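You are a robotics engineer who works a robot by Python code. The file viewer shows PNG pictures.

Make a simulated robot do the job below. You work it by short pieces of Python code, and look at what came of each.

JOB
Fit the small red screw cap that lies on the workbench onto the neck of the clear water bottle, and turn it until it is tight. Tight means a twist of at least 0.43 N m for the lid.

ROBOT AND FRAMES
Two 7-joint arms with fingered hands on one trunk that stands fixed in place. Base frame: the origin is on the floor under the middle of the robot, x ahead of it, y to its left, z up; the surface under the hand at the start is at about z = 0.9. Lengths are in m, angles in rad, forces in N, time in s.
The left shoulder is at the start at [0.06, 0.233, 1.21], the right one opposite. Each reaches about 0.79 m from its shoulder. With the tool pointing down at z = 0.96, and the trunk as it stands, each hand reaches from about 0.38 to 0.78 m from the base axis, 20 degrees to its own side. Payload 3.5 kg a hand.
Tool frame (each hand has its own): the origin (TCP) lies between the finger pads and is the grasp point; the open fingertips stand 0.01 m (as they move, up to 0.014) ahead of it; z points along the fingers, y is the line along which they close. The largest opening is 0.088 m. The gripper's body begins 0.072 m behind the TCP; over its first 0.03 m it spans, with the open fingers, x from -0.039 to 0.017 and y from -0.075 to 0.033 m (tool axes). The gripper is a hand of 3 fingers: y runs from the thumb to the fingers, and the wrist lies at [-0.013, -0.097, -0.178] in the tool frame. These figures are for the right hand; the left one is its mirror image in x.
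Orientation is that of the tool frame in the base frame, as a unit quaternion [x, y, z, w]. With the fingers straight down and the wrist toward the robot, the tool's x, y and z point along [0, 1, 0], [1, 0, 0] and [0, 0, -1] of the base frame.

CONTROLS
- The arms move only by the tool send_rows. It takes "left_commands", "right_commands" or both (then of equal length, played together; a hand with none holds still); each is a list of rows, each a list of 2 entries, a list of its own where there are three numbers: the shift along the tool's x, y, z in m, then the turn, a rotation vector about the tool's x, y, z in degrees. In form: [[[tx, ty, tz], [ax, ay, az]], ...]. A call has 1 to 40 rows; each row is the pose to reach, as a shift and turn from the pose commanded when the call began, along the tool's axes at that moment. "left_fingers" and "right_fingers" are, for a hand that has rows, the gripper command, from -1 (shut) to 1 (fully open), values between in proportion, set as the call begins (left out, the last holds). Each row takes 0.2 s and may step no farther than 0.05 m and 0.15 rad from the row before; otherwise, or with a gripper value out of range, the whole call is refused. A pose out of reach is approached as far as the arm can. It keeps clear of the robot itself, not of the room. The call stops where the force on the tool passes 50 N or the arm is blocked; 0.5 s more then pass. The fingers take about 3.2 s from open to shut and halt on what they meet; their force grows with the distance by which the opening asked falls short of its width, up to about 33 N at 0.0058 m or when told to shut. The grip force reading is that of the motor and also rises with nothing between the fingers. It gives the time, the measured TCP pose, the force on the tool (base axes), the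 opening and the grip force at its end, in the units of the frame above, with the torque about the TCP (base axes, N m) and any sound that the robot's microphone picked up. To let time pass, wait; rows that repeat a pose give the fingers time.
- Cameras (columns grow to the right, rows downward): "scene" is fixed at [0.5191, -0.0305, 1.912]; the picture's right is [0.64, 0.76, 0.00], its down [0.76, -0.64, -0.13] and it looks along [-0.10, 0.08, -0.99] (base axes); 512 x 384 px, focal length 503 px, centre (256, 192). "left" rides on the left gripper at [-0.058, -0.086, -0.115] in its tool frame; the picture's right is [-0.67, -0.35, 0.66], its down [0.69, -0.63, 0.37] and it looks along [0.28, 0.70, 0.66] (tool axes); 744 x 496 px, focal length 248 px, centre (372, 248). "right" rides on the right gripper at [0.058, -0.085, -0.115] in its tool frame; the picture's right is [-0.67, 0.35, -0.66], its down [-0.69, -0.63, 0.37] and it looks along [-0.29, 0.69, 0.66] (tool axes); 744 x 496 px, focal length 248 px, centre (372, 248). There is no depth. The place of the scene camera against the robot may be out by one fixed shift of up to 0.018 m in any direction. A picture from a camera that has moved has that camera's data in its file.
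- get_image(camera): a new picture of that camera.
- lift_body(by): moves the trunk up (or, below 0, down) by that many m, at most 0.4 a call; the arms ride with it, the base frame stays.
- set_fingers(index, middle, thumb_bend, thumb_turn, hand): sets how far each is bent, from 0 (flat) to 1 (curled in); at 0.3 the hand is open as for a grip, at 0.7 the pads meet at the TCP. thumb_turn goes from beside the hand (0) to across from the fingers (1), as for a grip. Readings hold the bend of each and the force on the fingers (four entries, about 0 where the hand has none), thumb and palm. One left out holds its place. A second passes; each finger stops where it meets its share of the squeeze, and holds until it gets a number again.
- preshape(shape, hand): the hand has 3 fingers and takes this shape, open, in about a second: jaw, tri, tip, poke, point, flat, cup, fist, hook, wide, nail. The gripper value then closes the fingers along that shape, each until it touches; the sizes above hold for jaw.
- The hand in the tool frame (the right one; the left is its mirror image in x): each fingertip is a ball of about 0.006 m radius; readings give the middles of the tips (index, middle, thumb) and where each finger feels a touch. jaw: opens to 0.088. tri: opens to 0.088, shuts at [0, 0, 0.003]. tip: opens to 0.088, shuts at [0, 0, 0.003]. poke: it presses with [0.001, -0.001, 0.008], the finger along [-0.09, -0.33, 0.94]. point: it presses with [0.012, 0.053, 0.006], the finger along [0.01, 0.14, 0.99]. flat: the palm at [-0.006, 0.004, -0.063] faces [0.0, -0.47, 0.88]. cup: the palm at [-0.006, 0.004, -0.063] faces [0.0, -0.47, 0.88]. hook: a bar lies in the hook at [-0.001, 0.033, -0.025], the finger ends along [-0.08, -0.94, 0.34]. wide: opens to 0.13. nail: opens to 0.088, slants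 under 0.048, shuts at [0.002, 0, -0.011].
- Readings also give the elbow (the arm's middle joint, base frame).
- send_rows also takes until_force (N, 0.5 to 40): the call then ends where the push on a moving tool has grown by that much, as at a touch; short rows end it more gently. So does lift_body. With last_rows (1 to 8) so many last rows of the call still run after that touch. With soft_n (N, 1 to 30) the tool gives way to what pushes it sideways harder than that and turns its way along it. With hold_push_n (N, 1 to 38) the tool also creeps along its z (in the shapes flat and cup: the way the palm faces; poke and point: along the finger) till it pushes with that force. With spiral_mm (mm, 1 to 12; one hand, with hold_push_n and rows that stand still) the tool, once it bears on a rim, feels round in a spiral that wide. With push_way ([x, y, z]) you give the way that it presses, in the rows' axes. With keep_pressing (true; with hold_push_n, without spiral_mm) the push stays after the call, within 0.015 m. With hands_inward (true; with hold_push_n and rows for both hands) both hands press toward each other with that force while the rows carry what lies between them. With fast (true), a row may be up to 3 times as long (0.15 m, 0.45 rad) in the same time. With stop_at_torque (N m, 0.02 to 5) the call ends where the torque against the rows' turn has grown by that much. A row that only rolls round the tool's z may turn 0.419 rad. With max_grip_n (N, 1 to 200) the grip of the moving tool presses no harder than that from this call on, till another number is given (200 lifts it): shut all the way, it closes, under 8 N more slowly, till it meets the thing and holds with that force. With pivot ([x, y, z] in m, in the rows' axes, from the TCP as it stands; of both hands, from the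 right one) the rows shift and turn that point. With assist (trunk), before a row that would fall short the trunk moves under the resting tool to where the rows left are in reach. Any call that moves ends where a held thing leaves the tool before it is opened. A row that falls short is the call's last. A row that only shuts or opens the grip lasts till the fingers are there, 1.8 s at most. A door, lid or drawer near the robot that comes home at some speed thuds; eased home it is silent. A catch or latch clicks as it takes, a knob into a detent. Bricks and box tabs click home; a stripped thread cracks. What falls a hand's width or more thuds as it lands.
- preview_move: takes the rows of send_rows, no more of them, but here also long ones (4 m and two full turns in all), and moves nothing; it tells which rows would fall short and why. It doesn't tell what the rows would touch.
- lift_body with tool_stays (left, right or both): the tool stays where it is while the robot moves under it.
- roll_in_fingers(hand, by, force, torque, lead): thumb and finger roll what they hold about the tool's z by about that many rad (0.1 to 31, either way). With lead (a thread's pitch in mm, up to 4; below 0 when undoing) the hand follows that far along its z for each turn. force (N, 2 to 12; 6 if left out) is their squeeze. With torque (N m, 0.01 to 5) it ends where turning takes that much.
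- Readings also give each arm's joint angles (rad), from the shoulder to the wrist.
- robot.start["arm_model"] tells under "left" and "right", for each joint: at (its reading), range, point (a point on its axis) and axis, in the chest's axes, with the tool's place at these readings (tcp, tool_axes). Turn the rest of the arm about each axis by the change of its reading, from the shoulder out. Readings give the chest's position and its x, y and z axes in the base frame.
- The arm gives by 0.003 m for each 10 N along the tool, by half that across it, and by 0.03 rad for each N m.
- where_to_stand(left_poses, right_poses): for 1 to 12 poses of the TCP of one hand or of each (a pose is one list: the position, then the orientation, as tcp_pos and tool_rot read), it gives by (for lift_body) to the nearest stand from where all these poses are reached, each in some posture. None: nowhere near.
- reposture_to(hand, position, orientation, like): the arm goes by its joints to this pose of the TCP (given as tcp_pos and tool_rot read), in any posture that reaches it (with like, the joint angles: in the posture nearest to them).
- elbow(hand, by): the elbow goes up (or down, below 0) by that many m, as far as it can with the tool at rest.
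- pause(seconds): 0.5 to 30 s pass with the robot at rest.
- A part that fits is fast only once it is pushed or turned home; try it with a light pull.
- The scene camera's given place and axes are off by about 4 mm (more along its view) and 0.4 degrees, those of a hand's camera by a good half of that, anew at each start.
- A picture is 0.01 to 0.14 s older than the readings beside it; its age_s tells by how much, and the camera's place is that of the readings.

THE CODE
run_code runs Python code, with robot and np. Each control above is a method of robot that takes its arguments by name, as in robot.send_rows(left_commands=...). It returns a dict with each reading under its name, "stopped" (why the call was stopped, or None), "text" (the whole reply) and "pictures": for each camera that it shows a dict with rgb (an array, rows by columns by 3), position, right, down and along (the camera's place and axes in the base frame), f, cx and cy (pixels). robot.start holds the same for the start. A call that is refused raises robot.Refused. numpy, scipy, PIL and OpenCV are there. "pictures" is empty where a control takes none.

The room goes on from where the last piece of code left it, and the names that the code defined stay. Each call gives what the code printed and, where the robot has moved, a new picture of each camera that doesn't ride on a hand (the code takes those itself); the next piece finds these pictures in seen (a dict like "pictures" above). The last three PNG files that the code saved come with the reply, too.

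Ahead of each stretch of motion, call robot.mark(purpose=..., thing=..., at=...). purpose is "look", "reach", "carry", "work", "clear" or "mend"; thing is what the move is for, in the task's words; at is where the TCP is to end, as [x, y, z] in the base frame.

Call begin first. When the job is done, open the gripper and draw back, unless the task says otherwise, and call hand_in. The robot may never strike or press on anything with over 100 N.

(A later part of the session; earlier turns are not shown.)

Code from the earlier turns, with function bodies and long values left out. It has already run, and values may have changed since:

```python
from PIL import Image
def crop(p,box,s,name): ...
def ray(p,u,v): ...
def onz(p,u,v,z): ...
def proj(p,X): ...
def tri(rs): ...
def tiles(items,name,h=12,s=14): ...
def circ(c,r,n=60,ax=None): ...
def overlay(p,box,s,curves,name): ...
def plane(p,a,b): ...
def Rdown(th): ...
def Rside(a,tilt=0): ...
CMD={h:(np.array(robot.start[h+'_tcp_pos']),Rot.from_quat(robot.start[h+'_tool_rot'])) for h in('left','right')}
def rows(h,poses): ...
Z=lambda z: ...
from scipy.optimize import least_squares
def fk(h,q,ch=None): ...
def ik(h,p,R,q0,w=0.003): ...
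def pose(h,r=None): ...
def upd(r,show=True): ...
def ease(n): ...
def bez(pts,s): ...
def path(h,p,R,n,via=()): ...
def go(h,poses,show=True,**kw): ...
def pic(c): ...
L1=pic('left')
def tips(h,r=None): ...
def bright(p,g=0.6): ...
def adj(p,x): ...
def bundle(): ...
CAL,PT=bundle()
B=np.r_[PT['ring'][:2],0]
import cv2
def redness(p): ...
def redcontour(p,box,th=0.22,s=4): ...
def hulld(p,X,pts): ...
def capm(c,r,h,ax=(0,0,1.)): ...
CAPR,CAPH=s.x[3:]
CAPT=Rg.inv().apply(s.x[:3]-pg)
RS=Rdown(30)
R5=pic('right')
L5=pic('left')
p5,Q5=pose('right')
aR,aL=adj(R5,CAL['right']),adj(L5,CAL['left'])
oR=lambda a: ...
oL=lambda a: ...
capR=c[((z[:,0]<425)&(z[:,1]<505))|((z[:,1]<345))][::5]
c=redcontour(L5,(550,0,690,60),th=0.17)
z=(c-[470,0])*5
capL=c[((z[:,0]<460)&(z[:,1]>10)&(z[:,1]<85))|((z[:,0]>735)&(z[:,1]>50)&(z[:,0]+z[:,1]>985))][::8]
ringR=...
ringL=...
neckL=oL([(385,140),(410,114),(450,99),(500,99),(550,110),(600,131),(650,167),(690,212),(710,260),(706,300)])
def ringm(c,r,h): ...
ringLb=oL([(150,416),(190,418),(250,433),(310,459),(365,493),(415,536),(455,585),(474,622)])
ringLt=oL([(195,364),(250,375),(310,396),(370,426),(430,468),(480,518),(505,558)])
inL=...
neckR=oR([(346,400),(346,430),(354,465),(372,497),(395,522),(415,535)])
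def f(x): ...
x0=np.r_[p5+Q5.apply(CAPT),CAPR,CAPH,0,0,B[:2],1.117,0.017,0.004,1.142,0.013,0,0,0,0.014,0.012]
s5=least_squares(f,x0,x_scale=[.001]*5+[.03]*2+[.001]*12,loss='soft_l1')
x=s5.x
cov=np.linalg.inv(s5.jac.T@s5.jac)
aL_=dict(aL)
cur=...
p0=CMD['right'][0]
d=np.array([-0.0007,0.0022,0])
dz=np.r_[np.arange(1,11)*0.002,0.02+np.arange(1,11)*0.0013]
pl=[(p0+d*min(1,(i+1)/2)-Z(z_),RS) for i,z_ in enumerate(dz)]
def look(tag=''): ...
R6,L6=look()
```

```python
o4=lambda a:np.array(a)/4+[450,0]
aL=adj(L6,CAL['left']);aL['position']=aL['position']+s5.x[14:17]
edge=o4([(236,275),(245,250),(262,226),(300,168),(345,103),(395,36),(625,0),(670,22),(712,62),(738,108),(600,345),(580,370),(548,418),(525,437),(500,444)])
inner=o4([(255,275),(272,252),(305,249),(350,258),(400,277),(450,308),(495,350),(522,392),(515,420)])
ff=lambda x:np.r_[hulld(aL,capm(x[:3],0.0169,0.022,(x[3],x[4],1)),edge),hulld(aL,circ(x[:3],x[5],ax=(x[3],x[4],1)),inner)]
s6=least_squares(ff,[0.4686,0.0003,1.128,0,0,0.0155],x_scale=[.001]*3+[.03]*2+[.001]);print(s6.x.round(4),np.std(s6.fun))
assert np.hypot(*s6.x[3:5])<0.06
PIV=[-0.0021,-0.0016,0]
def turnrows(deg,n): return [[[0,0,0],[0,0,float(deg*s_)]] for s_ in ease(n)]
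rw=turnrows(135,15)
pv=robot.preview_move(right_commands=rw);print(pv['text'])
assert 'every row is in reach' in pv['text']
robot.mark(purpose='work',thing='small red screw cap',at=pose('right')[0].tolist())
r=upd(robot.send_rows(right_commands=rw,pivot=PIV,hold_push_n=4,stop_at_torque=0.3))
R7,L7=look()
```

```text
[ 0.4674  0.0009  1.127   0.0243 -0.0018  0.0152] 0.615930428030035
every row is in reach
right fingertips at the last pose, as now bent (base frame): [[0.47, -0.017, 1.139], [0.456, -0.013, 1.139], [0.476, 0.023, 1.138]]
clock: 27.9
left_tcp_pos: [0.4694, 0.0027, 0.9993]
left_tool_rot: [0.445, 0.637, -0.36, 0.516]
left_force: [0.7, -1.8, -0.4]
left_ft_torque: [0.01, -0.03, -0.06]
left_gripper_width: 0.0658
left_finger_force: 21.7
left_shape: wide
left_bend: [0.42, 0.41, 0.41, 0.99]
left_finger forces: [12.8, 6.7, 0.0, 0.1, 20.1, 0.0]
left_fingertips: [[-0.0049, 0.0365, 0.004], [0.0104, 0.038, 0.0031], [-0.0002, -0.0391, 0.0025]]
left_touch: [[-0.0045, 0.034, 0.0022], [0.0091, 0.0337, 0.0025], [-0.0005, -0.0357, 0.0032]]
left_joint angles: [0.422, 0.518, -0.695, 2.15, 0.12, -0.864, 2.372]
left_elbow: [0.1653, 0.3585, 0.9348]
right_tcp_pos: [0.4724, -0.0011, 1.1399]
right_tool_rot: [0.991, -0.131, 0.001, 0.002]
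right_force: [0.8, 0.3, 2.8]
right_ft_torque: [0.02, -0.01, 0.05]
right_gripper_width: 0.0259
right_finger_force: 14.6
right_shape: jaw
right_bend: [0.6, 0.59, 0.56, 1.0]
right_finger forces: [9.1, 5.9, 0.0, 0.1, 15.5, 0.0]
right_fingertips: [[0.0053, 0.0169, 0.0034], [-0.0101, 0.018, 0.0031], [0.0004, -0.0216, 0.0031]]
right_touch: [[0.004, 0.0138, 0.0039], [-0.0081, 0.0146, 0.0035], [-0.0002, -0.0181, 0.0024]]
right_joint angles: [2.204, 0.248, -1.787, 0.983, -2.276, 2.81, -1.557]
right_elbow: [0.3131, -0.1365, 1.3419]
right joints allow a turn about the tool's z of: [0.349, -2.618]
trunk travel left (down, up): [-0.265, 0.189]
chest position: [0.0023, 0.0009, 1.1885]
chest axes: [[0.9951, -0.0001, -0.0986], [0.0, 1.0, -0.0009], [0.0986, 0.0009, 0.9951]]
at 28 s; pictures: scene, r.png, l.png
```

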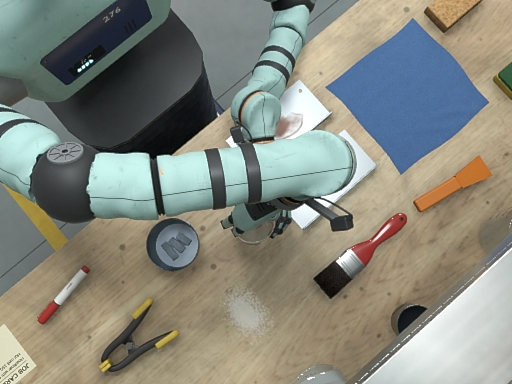

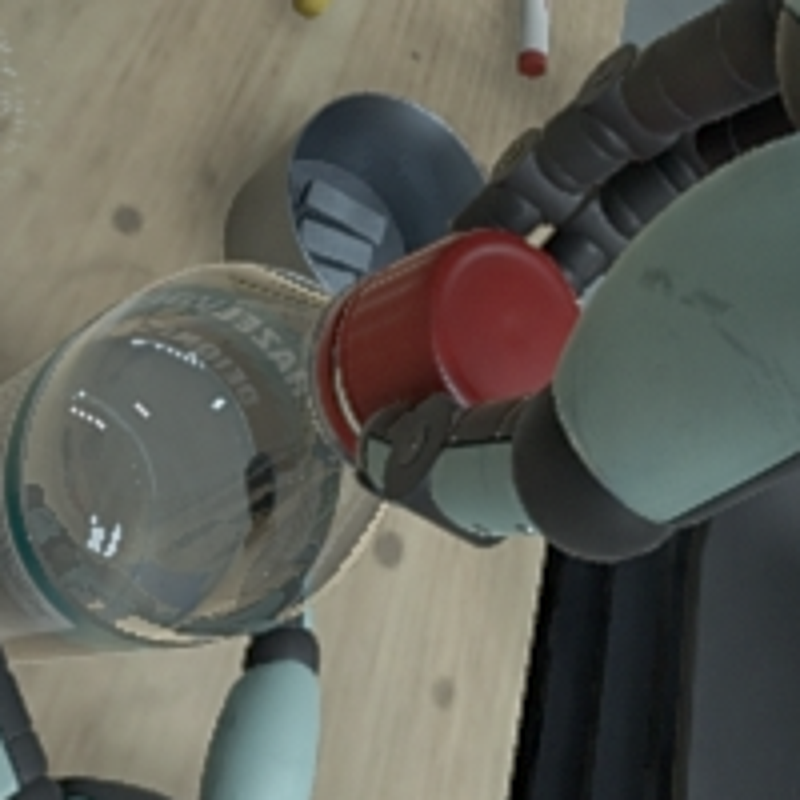

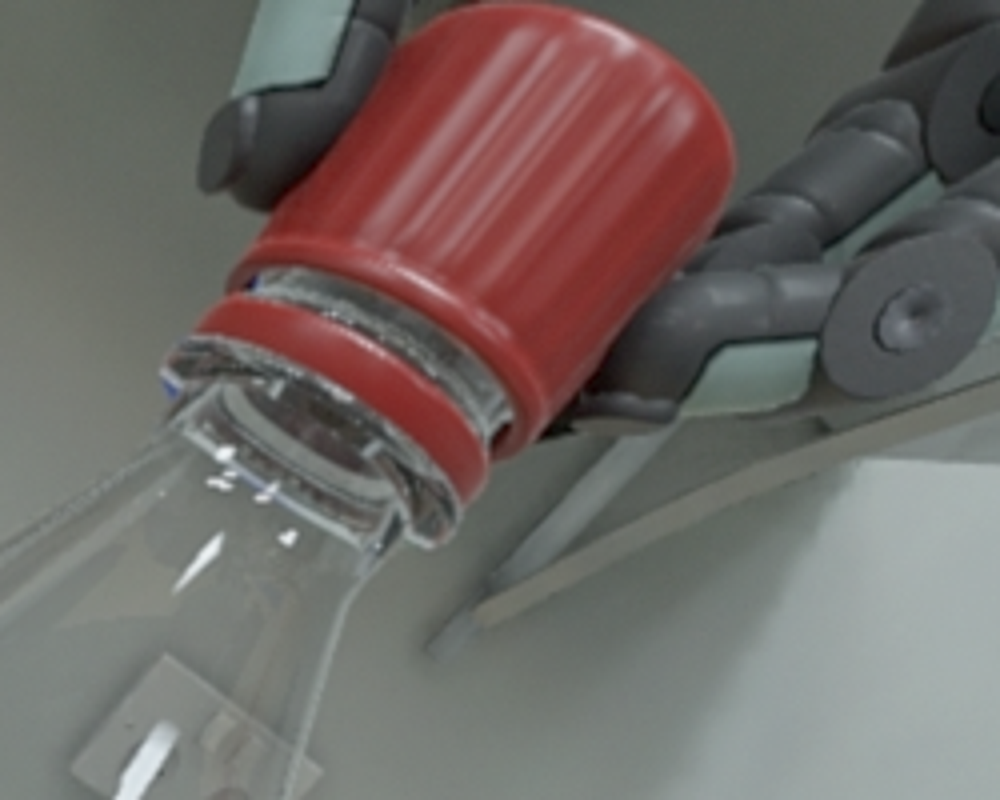

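```python
STILL=[[[0,0,0],[0,0,0]]]
def brief(r):
    upd(r,False)
    y=pose('right')[1].apply([0,1,0])
    print(r['clock'],r['stopped'],r['right_tcp_pos'],'yaw',round(np.degrees(np.arctan2(y[1],y[0])),1),'F',r['right_force'],'T',r['right_ft_torque'],'LT',r['left_ft_torque'],'w',r['right_gripper_width'],r['right_finger forces'],r.get('right_touch'),[l for l in r['text'].split('\n') if 'sound' in l or 'heard' in l]);return r
def regrip(deg=135):
    r=brief(robot.send_rows(right_commands=STILL,right_fingers=0.08))
    assert max(r['right_finger forces'])<0.8
    r=brief(robot.send_rows(right_commands=turnrows(-deg,11),pivot=PIV))
    assert not r['stopped']
    r=brief(robot.send_rows(right_commands=STILL,right_fingers=-1,max_grip_n=28))
    assert not r['stopped'] and 0.02<r['right_gripper_width']<0.035
robot.mark(purpose='work',thing='small red screw cap',at=pose('right')[0].tolist())
regrip()
r=upd(robot.send_rows(right_commands=turnrows(135,16),pivot=PIV,hold_push_n=4,stop_at_torque=0.25))
R8,L8=look()
```

```text
29.9 None [0.4713, -0.0028, 1.1391] yaw -104.7 F [-0.2, 0.7, -0.1] T [0.0, 0.01, 0.01] LT [0.03, 0.01, -0.04] w 0.0472 [0.0, 0.0, 0.0, 0.1, 0.1, 0.1] None []
32.6 None [0.4692, 0.0021, 1.1389] yaw 30.3 F [0.4, -0.2, 0.3] T [0.03, -0.01, 0.02] LT [0.01, -0.04, -0.02] w 0.0472 [0.0, 0.0, 0.1, 0.0, 0.0, 0.1] None []
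34.3 None [0.4694, 0.0018, 1.1384] yaw 30.1 F [-1.1, 0.7, 0.3] T [-0.01, -0.02, 0.04] LT [-0.01, 0.0, 0.02] w 0.0239 [12.6, 6.6, 0.1, 0.0, 19.0, 0.0] [[0.0038, 0.016, 0.002], [-0.0081, 0.0149, 0.0034], [-0.0002, -0.017, 0.0022]] []
clock: 38.0
left_tcp_pos: [0.4694, 0.0023, 0.9993]
left_tool_rot: [0.448, 0.635, -0.364, 0.513]
left_force: [0.6, -1.4, 1.6]
left_ft_torque: [-0.01, 0.0, -0.26]
left_gripper_width: 0.0674
left_finger_force: 22.0
left_shape: wide
left_bend: [0.42, 0.41, 0.37, 0.99]
left_finger forces: [12.7, 7.5, 0.0, 0.0, 20.2, 0.0]
left_fingertips: [[-0.0049, 0.0365, 0.004], [0.0104, 0.038, 0.0031], [-0.0002, -0.0391, 0.0025]]
left_touch: [[-0.0052, 0.0337, 0.0031], [0.0091, 0.0335, 0.0032], [-0.0001, -0.0365, 0.003]]
left_joint angles: [0.429, 0.527, -0.696, 2.147, 0.133, -0.848, 2.368]
left_elbow: [0.1673, 0.3645, 0.94]
right_tcp_pos: [0.4711, -0.0009, 1.1367]
right_tool_rot: [0.995, -0.105, -0.001, 0.0]
right_force: [-0.8, 1.6, 0.7]
right_ft_torque: [0.02, -0.02, 0.32]
right_gripper_width: 0.0211
right_finger_force: 28.1
right_shape: jaw
right_bend: [0.6, 0.59, 0.6, 1.0]
right_finger forces: [18.4, 8.4, 0.0, 0.0, 28.4, 0.1]
right_fingertips: [[0.0078, 0.017, 0.0028], [-0.0103, 0.0174, 0.003], [-0.0033, -0.0206, 0.0022]]
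right_touch: [[0.0057, 0.015, 0.0026], [-0.0091, 0.0149, 0.0032], [-0.0035, -0.0175, 0.0023]]
right_joint angles: [2.264, 0.248, -1.895, 1.025, -2.0, 2.58, -1.424]
right_elbow: [0.3075, -0.1347, 1.3558]
right joints allow a turn about the tool's z of: [0.349, -2.618]
trunk travel left (down, up): [-0.265, 0.189]
chest position: [0.0016, -0.0003, 1.1896]
chest axes: [[0.9951, -0.0001, -0.0985], [0.0, 1.0, -0.0011], [0.0985, 0.0011, 0.9951]]
stopped in row 16 (right hand): the torque grew by the amount asked; the commanded pose is now the measured one
at 38 s; pictures: scene, r.png, l.png
```

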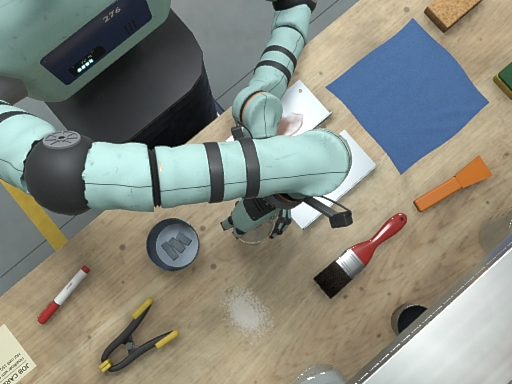

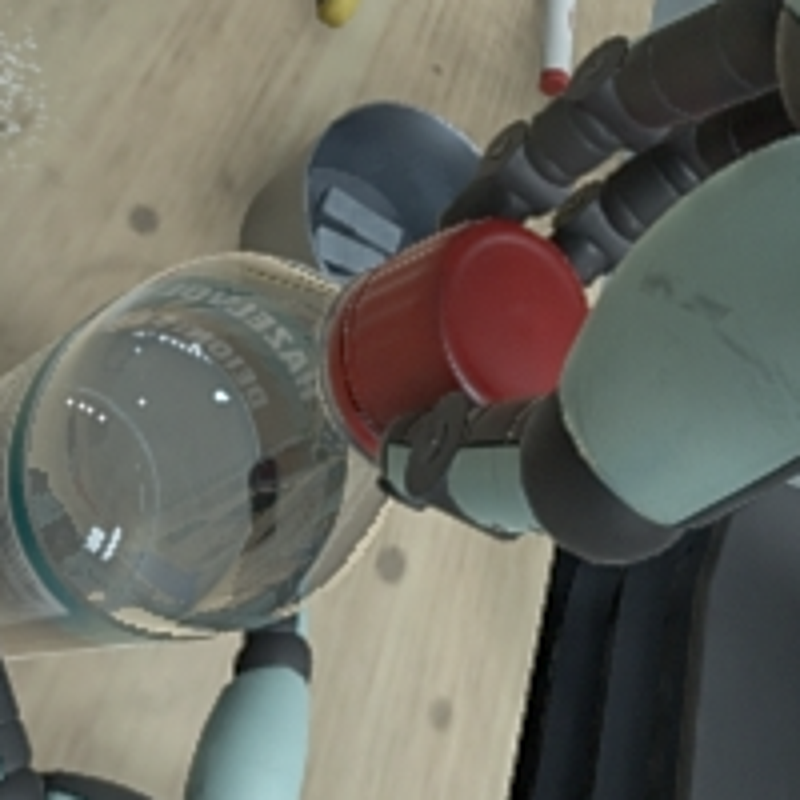

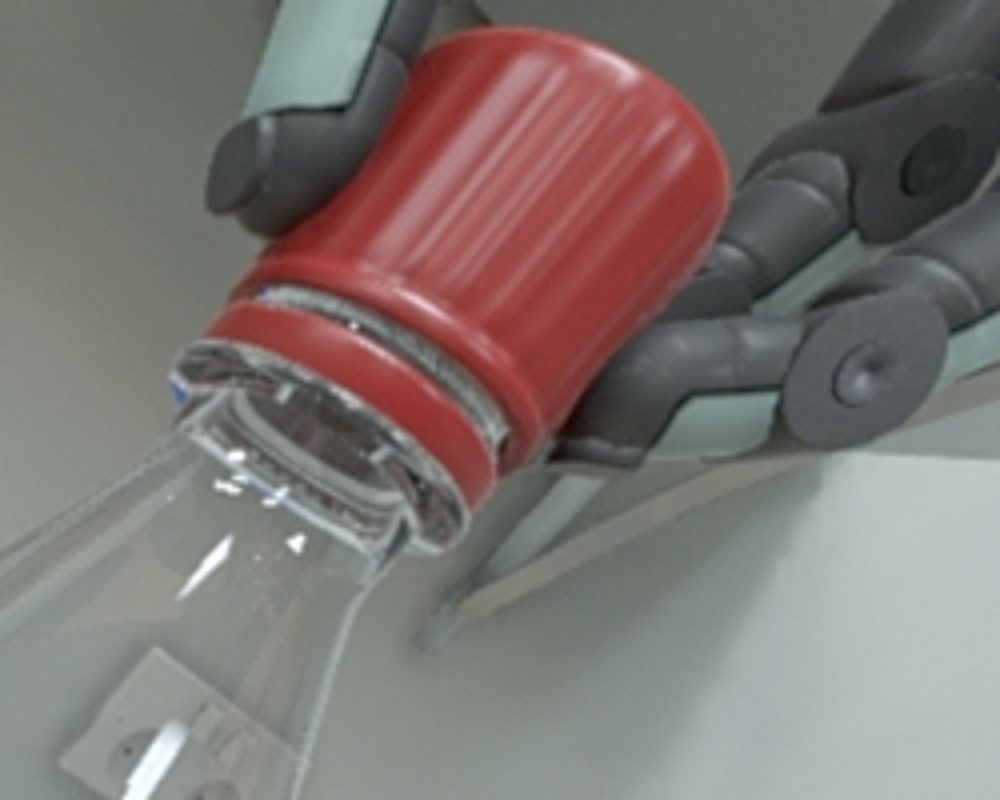

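```python
rw=[[[0,0,0],[0,0,1.5*(i+1)]] for i in range(12)]
pv=robot.preview_move(right_commands=rw);print(pv['text'])
assert 'every row is in reach' in pv['text']
robot.mark(purpose='work',thing='small red screw cap',at=pose('right')[0].tolist())
r=upd(robot.send_rows(right_commands=rw,pivot=PIV,stop_at_torque=0.26,max_grip_n=33))
R9,L9=look()
Image.fromarray(np.hstack([L7['rgb'][:440,250:660],L9['rgb'][:440,250:660]])).save('cmp.png')
```

```text
every row is in reach
right fingertips at the last pose, as now bent (base frame): [[0.469, -0.02, 1.134], [0.454, -0.012, 1.134], [0.479, 0.018, 1.135]]
clock: 41.4
left_tcp_pos: [0.4711, 0.0017, 1.0001]
left_tool_rot: [0.455, 0.631, -0.371, 0.507]
left_force: [1.4, -0.6, 0.3]
left_ft_torque: [0.03, 0.03, -0.5]
left_gripper_width: 0.0676
left_finger_force: 21.6
left_shape: wide
left_bend: [0.42, 0.41, 0.37, 0.99]
left_finger forces: [14.5, 6.9, 0.1, 0.0, 19.9, 0.0]
left_fingertips: [[-0.0049, 0.0365, 0.004], [0.0101, 0.0383, 0.0042], [-0.0002, -0.0391, 0.0025]]
left_touch: [[-0.005, 0.034, 0.0025], [0.0092, 0.0349, 0.0039], [-0.0008, -0.0363, 0.0032]]
left_joint angles: [0.442, 0.548, -0.702, 2.142, 0.157, -0.826, 2.36]
left_elbow: [0.1725, 0.37, 0.9445]
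right_tcp_pos: [0.4711, -0.001, 1.1367]
right_tool_rot: [0.983, -0.182, 0.0, 0.002]
right_force: [0.1, 0.8, 0.8]
right_ft_torque: [0.08, -0.04, 0.53]
right_gripper_width: 0.0207
right_finger_force: 32.9
right_shape: jaw
right_bend: [0.59, 0.6, 0.59, 1.0]
right_finger forces: [27.7, 11.9, 0.1, 0.0, 34.0, 0.1]
right_fingertips: [[0.0062, 0.0183, 0.0031], [-0.0089, 0.0183, 0.0032], [-0.0017, -0.0192, 0.0025]]
right_touch: [[0.005, 0.0161, 0.0034], [-0.0085, 0.0155, 0.0033], [-0.0008, -0.0172, 0.0024]]
right_joint angles: [2.272, 0.206, -1.983, 0.935, -1.913, 2.63, -1.389]
right_elbow: [0.3055, -0.1256, 1.3519]
right joints allow a turn about the tool's z of: [0.175, -2.793]
trunk travel left (down, up): [-0.266, 0.189]
chest position: [0.0016, 0.002, 1.1903]
chest axes: [[0.9952, -0.0001, -0.0983], [0.0, 1.0, -0.0012], [0.0983, 0.0012, 0.9952]]
stopped in row 8 (right hand): the torque grew by the amount asked; the commanded pose is now the measured one
at 41 s; pictures: scene, r.png, l.png, cmp.png
```

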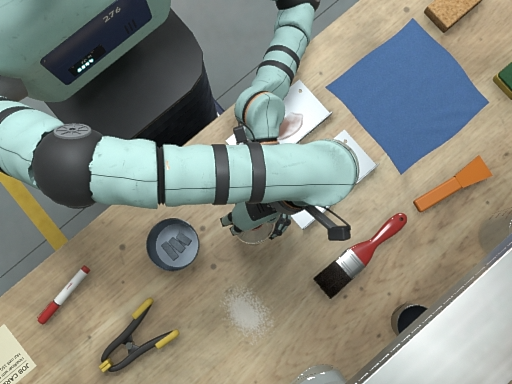

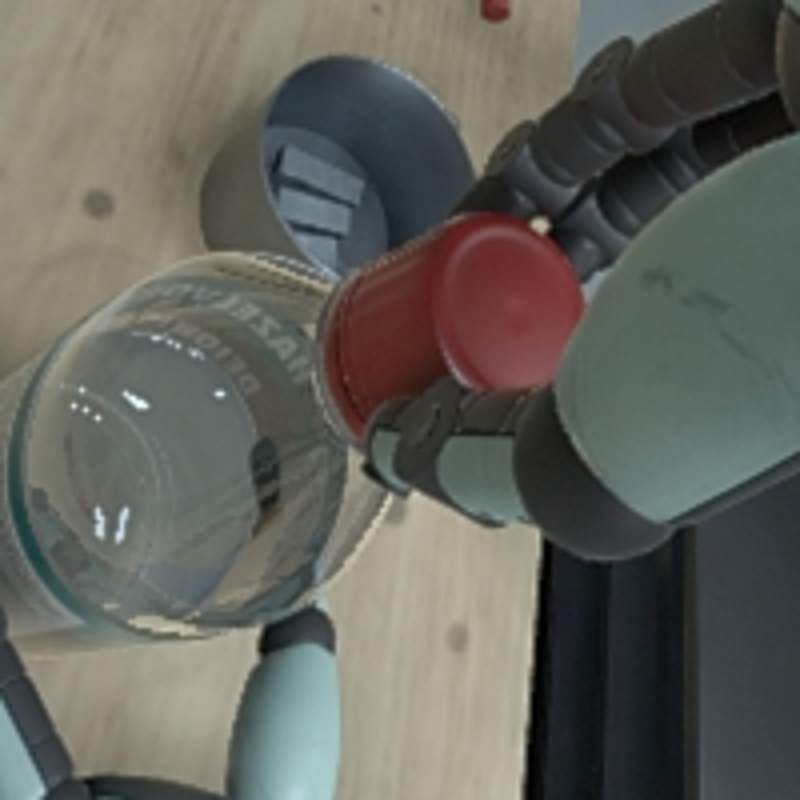

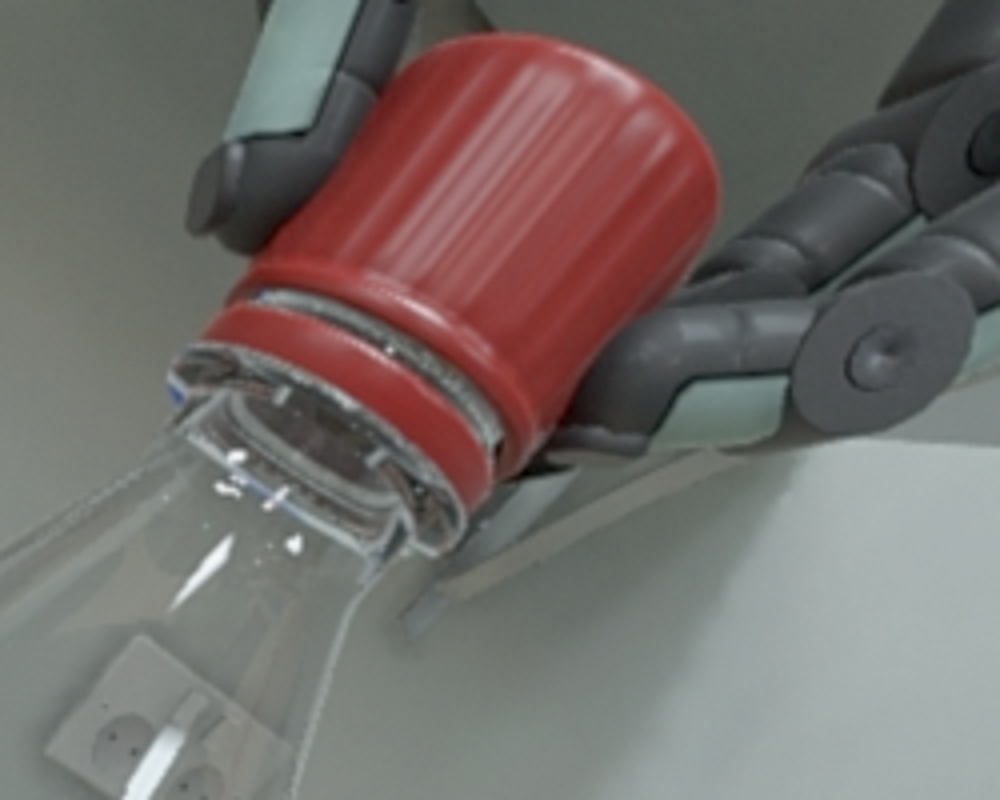

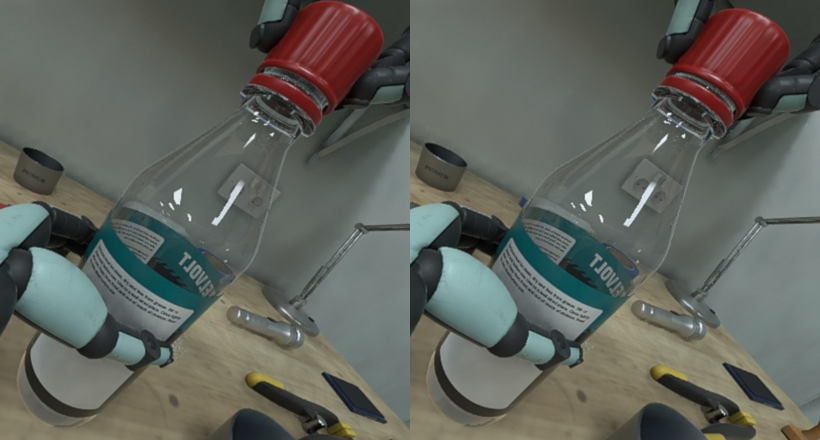

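```python
aL=adj(L9,CAL['left']);aL['position']=aL['position']+s5.x[14:17]
edge=o4([(228,298),(240,275),(256,258),(385,95),(410,62),(450,39),(500,33),(555,42),(610,63),(665,100),(705,150),(721,195),(710,245),(690,272),(545,440),(520,468)])
inner=o4([(246,302),(265,291),(305,291),(350,303),(400,328),(445,362),(485,402),(503,435)])
rt=o4([(238,305),(270,304),(320,316),(370,345),(420,378),(462,420),(488,460)])
rb=o4([(205,342),(250,346),(300,364),(350,392),(400,430),(440,475),(463,510)])
ff=lambda x:np.r_[hulld(aL,capm(x[:3],0.0169,0.022,(x[3],x[4],1)),edge),hulld(aL,circ(x[:3],x[5],ax=(x[3],x[4],1)),inner),hulld(aL,circ([x[0],x[1],x[6]],x[7]),rt),hulld(aL,circ([x[0],x[1],x[6]-0.0035],x[7]),rb)]
s9=least_squares(ff,[0.4686,0.0003,1.125,0,0,0.0155,1.122,0.017],x_scale=[.001]*3+[.03]*2+[.001]*3);print(s9.x.round(4),np.std(s9.fun),'gap',s9.x[2]-s9.x[6],'tilt deg',np.degrees(np.hypot(*s9.x[3:5])))
for i in range(5):
    g_=robot.get_image(camera='scene'); print(g_.get('clock'),g_.get('right_ft_torque'),g_.get('left_ft_torque'))
```

```text
[ 0.4683  0.0005  1.1238  0.0404 -0.0417  0.0155  1.1222  0.0164] 0.8196786784918464 gap 0.0015955051184086688 tilt deg 3.3264890088921293
None None None
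None None None
None None None
None None None
None None None
at 41 s; pictures: none, as the robot has not moved
```

```python
def rect(p,cam,c,w=0.064,h=0.07,s=7000):
    a=adj(p,CAL[cam]); d=np.array(c)-a['position'];d[2]=0;d/=np.linalg.norm(d);u=np.cross(d,[0,0,1])
    U,V=np.meshgrid((np.arange(int(w*s))/s-w/2),(h/2-np.arange(int(h*s))/s))
    X=np.array(c)+U[...,None]*u+V[...,None]*np.array([0,0,1.])
    uv=(proj(a,X)-0.5).astype(np.float32)
    im=cv2.remap(bright(p,0.7)['rgb'],uv[...,0],uv[...,1],cv2.INTER_CUBIC)
    im[::35,::4]=(0,255,0);im[::4,::35]=(0,255,0);return im
c_=[0.473,0.0005,1.13]
Image.fromarray(np.vstack([np.hstack([rect(L5,'left',c_),rect(L7,'left',c_)]),np.hstack([rect(L8,'left',c_),rect(L9,'left',c_)])])).save('cmp.png')
Image.fromarray(np.hstack([rect(R6,'right',[0.469,0.0005,1.13]),rect(R9,'right',[0.470,0.0005,1.13])])).save('r.png')
```

```text
at 41 s; pictures: cmp.png, r.png
```

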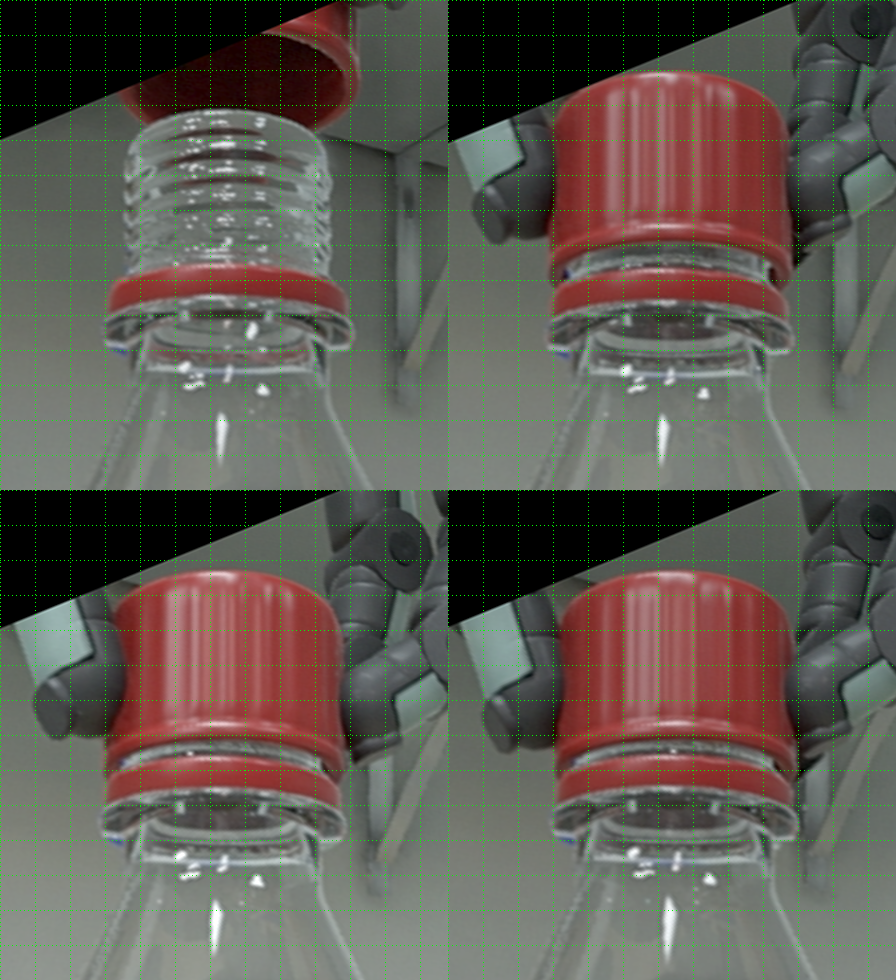

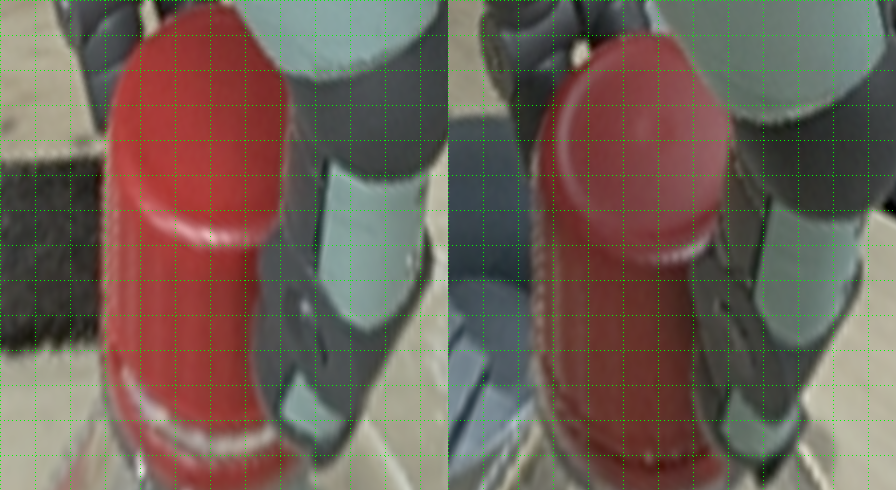

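```python
endR=np.array([0.44,-0.17,1.25])
robot.mark(purpose='clear',thing='small red screw cap',at=endR.tolist())
r=brief(robot.send_rows(right_commands=STILL,right_fingers=0.25))
assert max(r['right_finger forces'])<0.8
CMD['right']=pose('right'); p0=CMD['right'][0]
pl=path('right',endR,Rdown(-45),12,via=[p0+Z(0.08),p0+np.array([0,-0.03,0.115])])
pv=robot.preview_move(right_commands=rows('right',pl));print(pv['text']);assert 'every row is in reach' in pv['text']
r=brief(go('right',pl,show=False,right_fingers=1))
assert not r['stopped']
CMD['left']=pose('left');p0,Q0=CMD['left']
endL=p0-Q0.apply([0,0,0.13])+np.array([0.02,0.02,0.03])
robot.mark(purpose='clear',thing='clear water bottle',at=endL.tolist())
r=go('left',[(p0,Q0)],show=False,left_fingers=0.65);print(r['left_gripper_width'],r['left_finger forces'],r['left_force'])
assert max(r['left_finger forces'])<0.8 and r['left_gripper_width']>0.092
pl=path('left',endL,Q0,8,via=[p0-Q0.apply([0,0,0.08])])
pv=robot.preview_move(left_commands=rows('left',pl));print(pv['text']);assert 'every row is in reach' in pv['text']
r=go('left',pl)
LF=pic('left');Image.fromarray(LF['rgb']).save('l.png');Image.fromarray(pic('right')['rgb']).save('r.png')
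Image.fromarray(np.hstack([rect(L1,'left',[0.471,0.001,1.03],0.14,0.3,2500),rect(LF,'left',[0.471,0.001,1.03],0.14,0.3,2500)])).save('cmp.png')
```

```text
43.0 None [0.4709, -0.0014, 1.1364] yaw -111.9 F [0.4, 0.1, -0.1] T [-0.01, -0.02, 0.02] LT [0.04, 0.0, 0.0] w 0.0537 [0.0, 0.0, 0.1, 0.0, 0.0, 0.0] None []
every row is in reach
right fingertips at the last pose, as now bent (base frame): [[0.467, -0.19, 1.247], [0.457, -0.201, 1.247], [0.416, -0.147, 1.248]]
46.3 None [0.4398, -0.1728, 1.2503] yaw -45.3 F [0.0, 1.0, 0.1] T [0.06, -0.08, 0.0] LT [0.04, -0.02, 0.02] w 0.0869 [0.1, 0.1, 0.1, 0.1, 0.0, 0.0] None []
0.1027 [0.0, 0.0, 0.0, 0.0, 0.1, 0.0] [0.3, 0.5, 0.4]
every row is in reach
left fingertips at the last pose, as now bent (base frame): [[0.501, 0.159, 1.062], [0.504, 0.164, 1.049], [0.39, 0.125, 1.058]]
clock: 50.1
left_tcp_pos: [0.4479, 0.1418, 1.0574]
left_tool_rot: [0.45, 0.634, -0.368, 0.51]
left_force: [0.3, -0.3, -0.9]
left_ft_torque: [0.05, 0.02, 0.0]
left_gripper_width: 0.1014
left_finger_force: 0.1
left_shape: wide
left_bend: [0.24, 0.24, 0.0, 1.0]
left_finger forces: [0.0, 0.0, 0.1, 0.1, 0.1, 0.1]
left_fingertips: [[-0.0051, 0.0557, -0.0006], [0.0089, 0.0603, -0.0023], [0.0006, -0.059, -0.0039]]
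left_joint angles: [0.271, 1.077, -0.408, 2.368, 0.412, -0.616, 2.419]
left_elbow: [0.1168, 0.494, 1.0429]
right_tcp_pos: [0.4398, -0.1697, 1.251]
right_tool_rot: [0.923, 0.384, 0.001, -0.004]
right_force: [-0.2, 0.4, -0.2]
right_ft_torque: [-0.02, -0.01, -0.02]
right_gripper_width: 0.0869
right_finger_force: 0.1
right_shape: jaw
right_bend: [0.31, 0.3, 0.33, 0.97]
right_finger forces: [0.0, 0.0, 0.1, 0.0, 0.0, 0.0]
right_fingertips: [[0.0044, 0.0481, 0.0029], [-0.0089, 0.0491, 0.0035], [0.0002, -0.0508, 0.0011]]
right_joint angles: [2.534, 1.089, -1.847, 1.899, -2.051, 2.046, -1.927]
right_elbow: [0.2136, -0.3598, 1.4403]
left joints allow a turn about the tool's z of: [6.283, -1.047]
trunk travel left (down, up): [-0.266, 0.189]
chest position: [0.0012, 0.0002, 1.1895]
chest axes: [[0.9952, 0.0, -0.0975], [0.0, 1.0, -0.0006], [0.0975, 0.0006, 0.9952]]
at 50 s; pictures: scene, l.png, r.png, cmp.png
```

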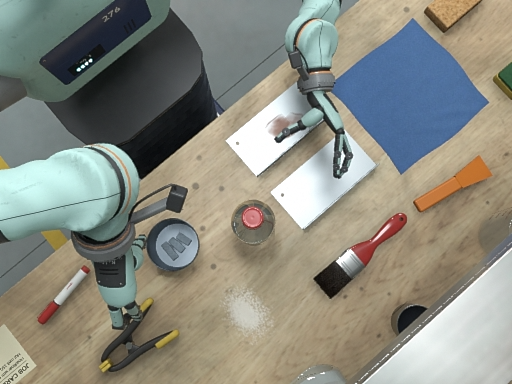

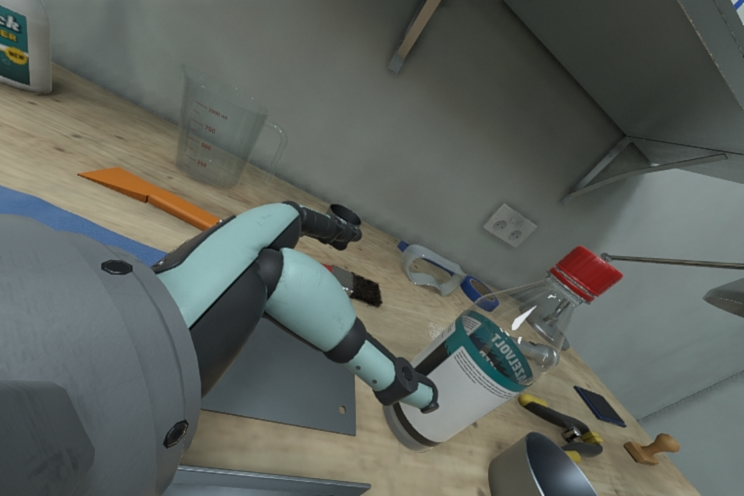

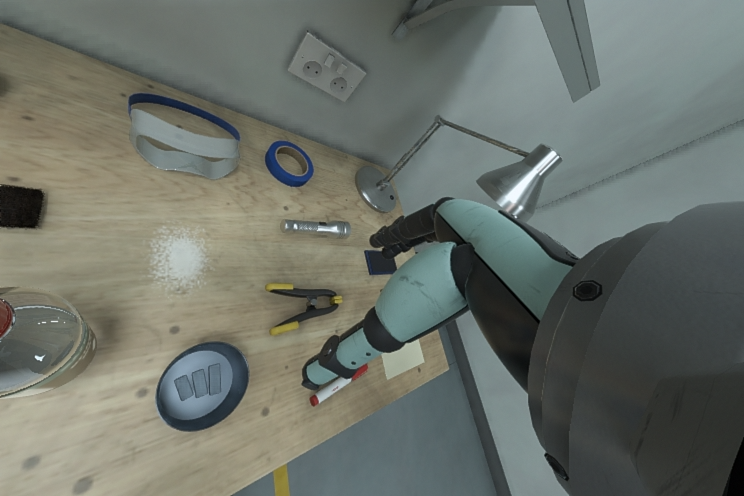

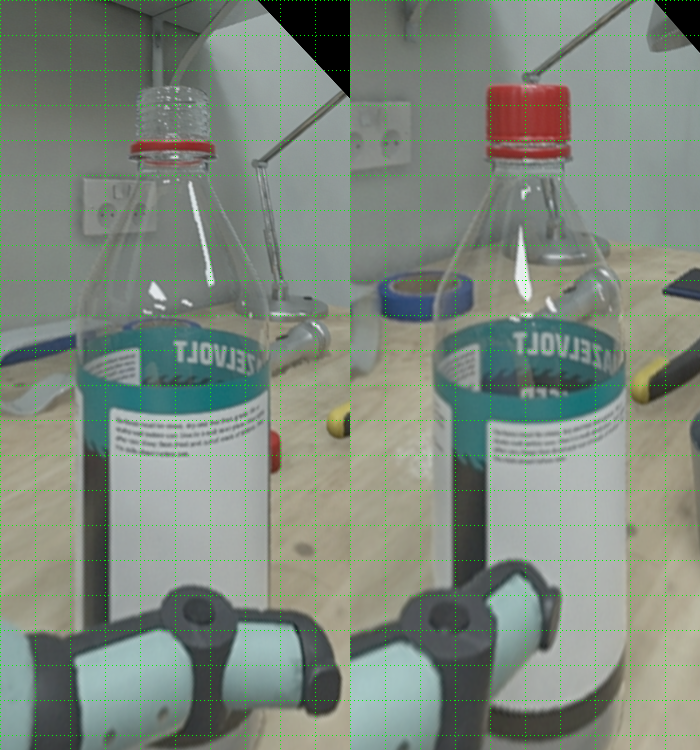

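Request:
hand_in()

```text
Handed in.
```

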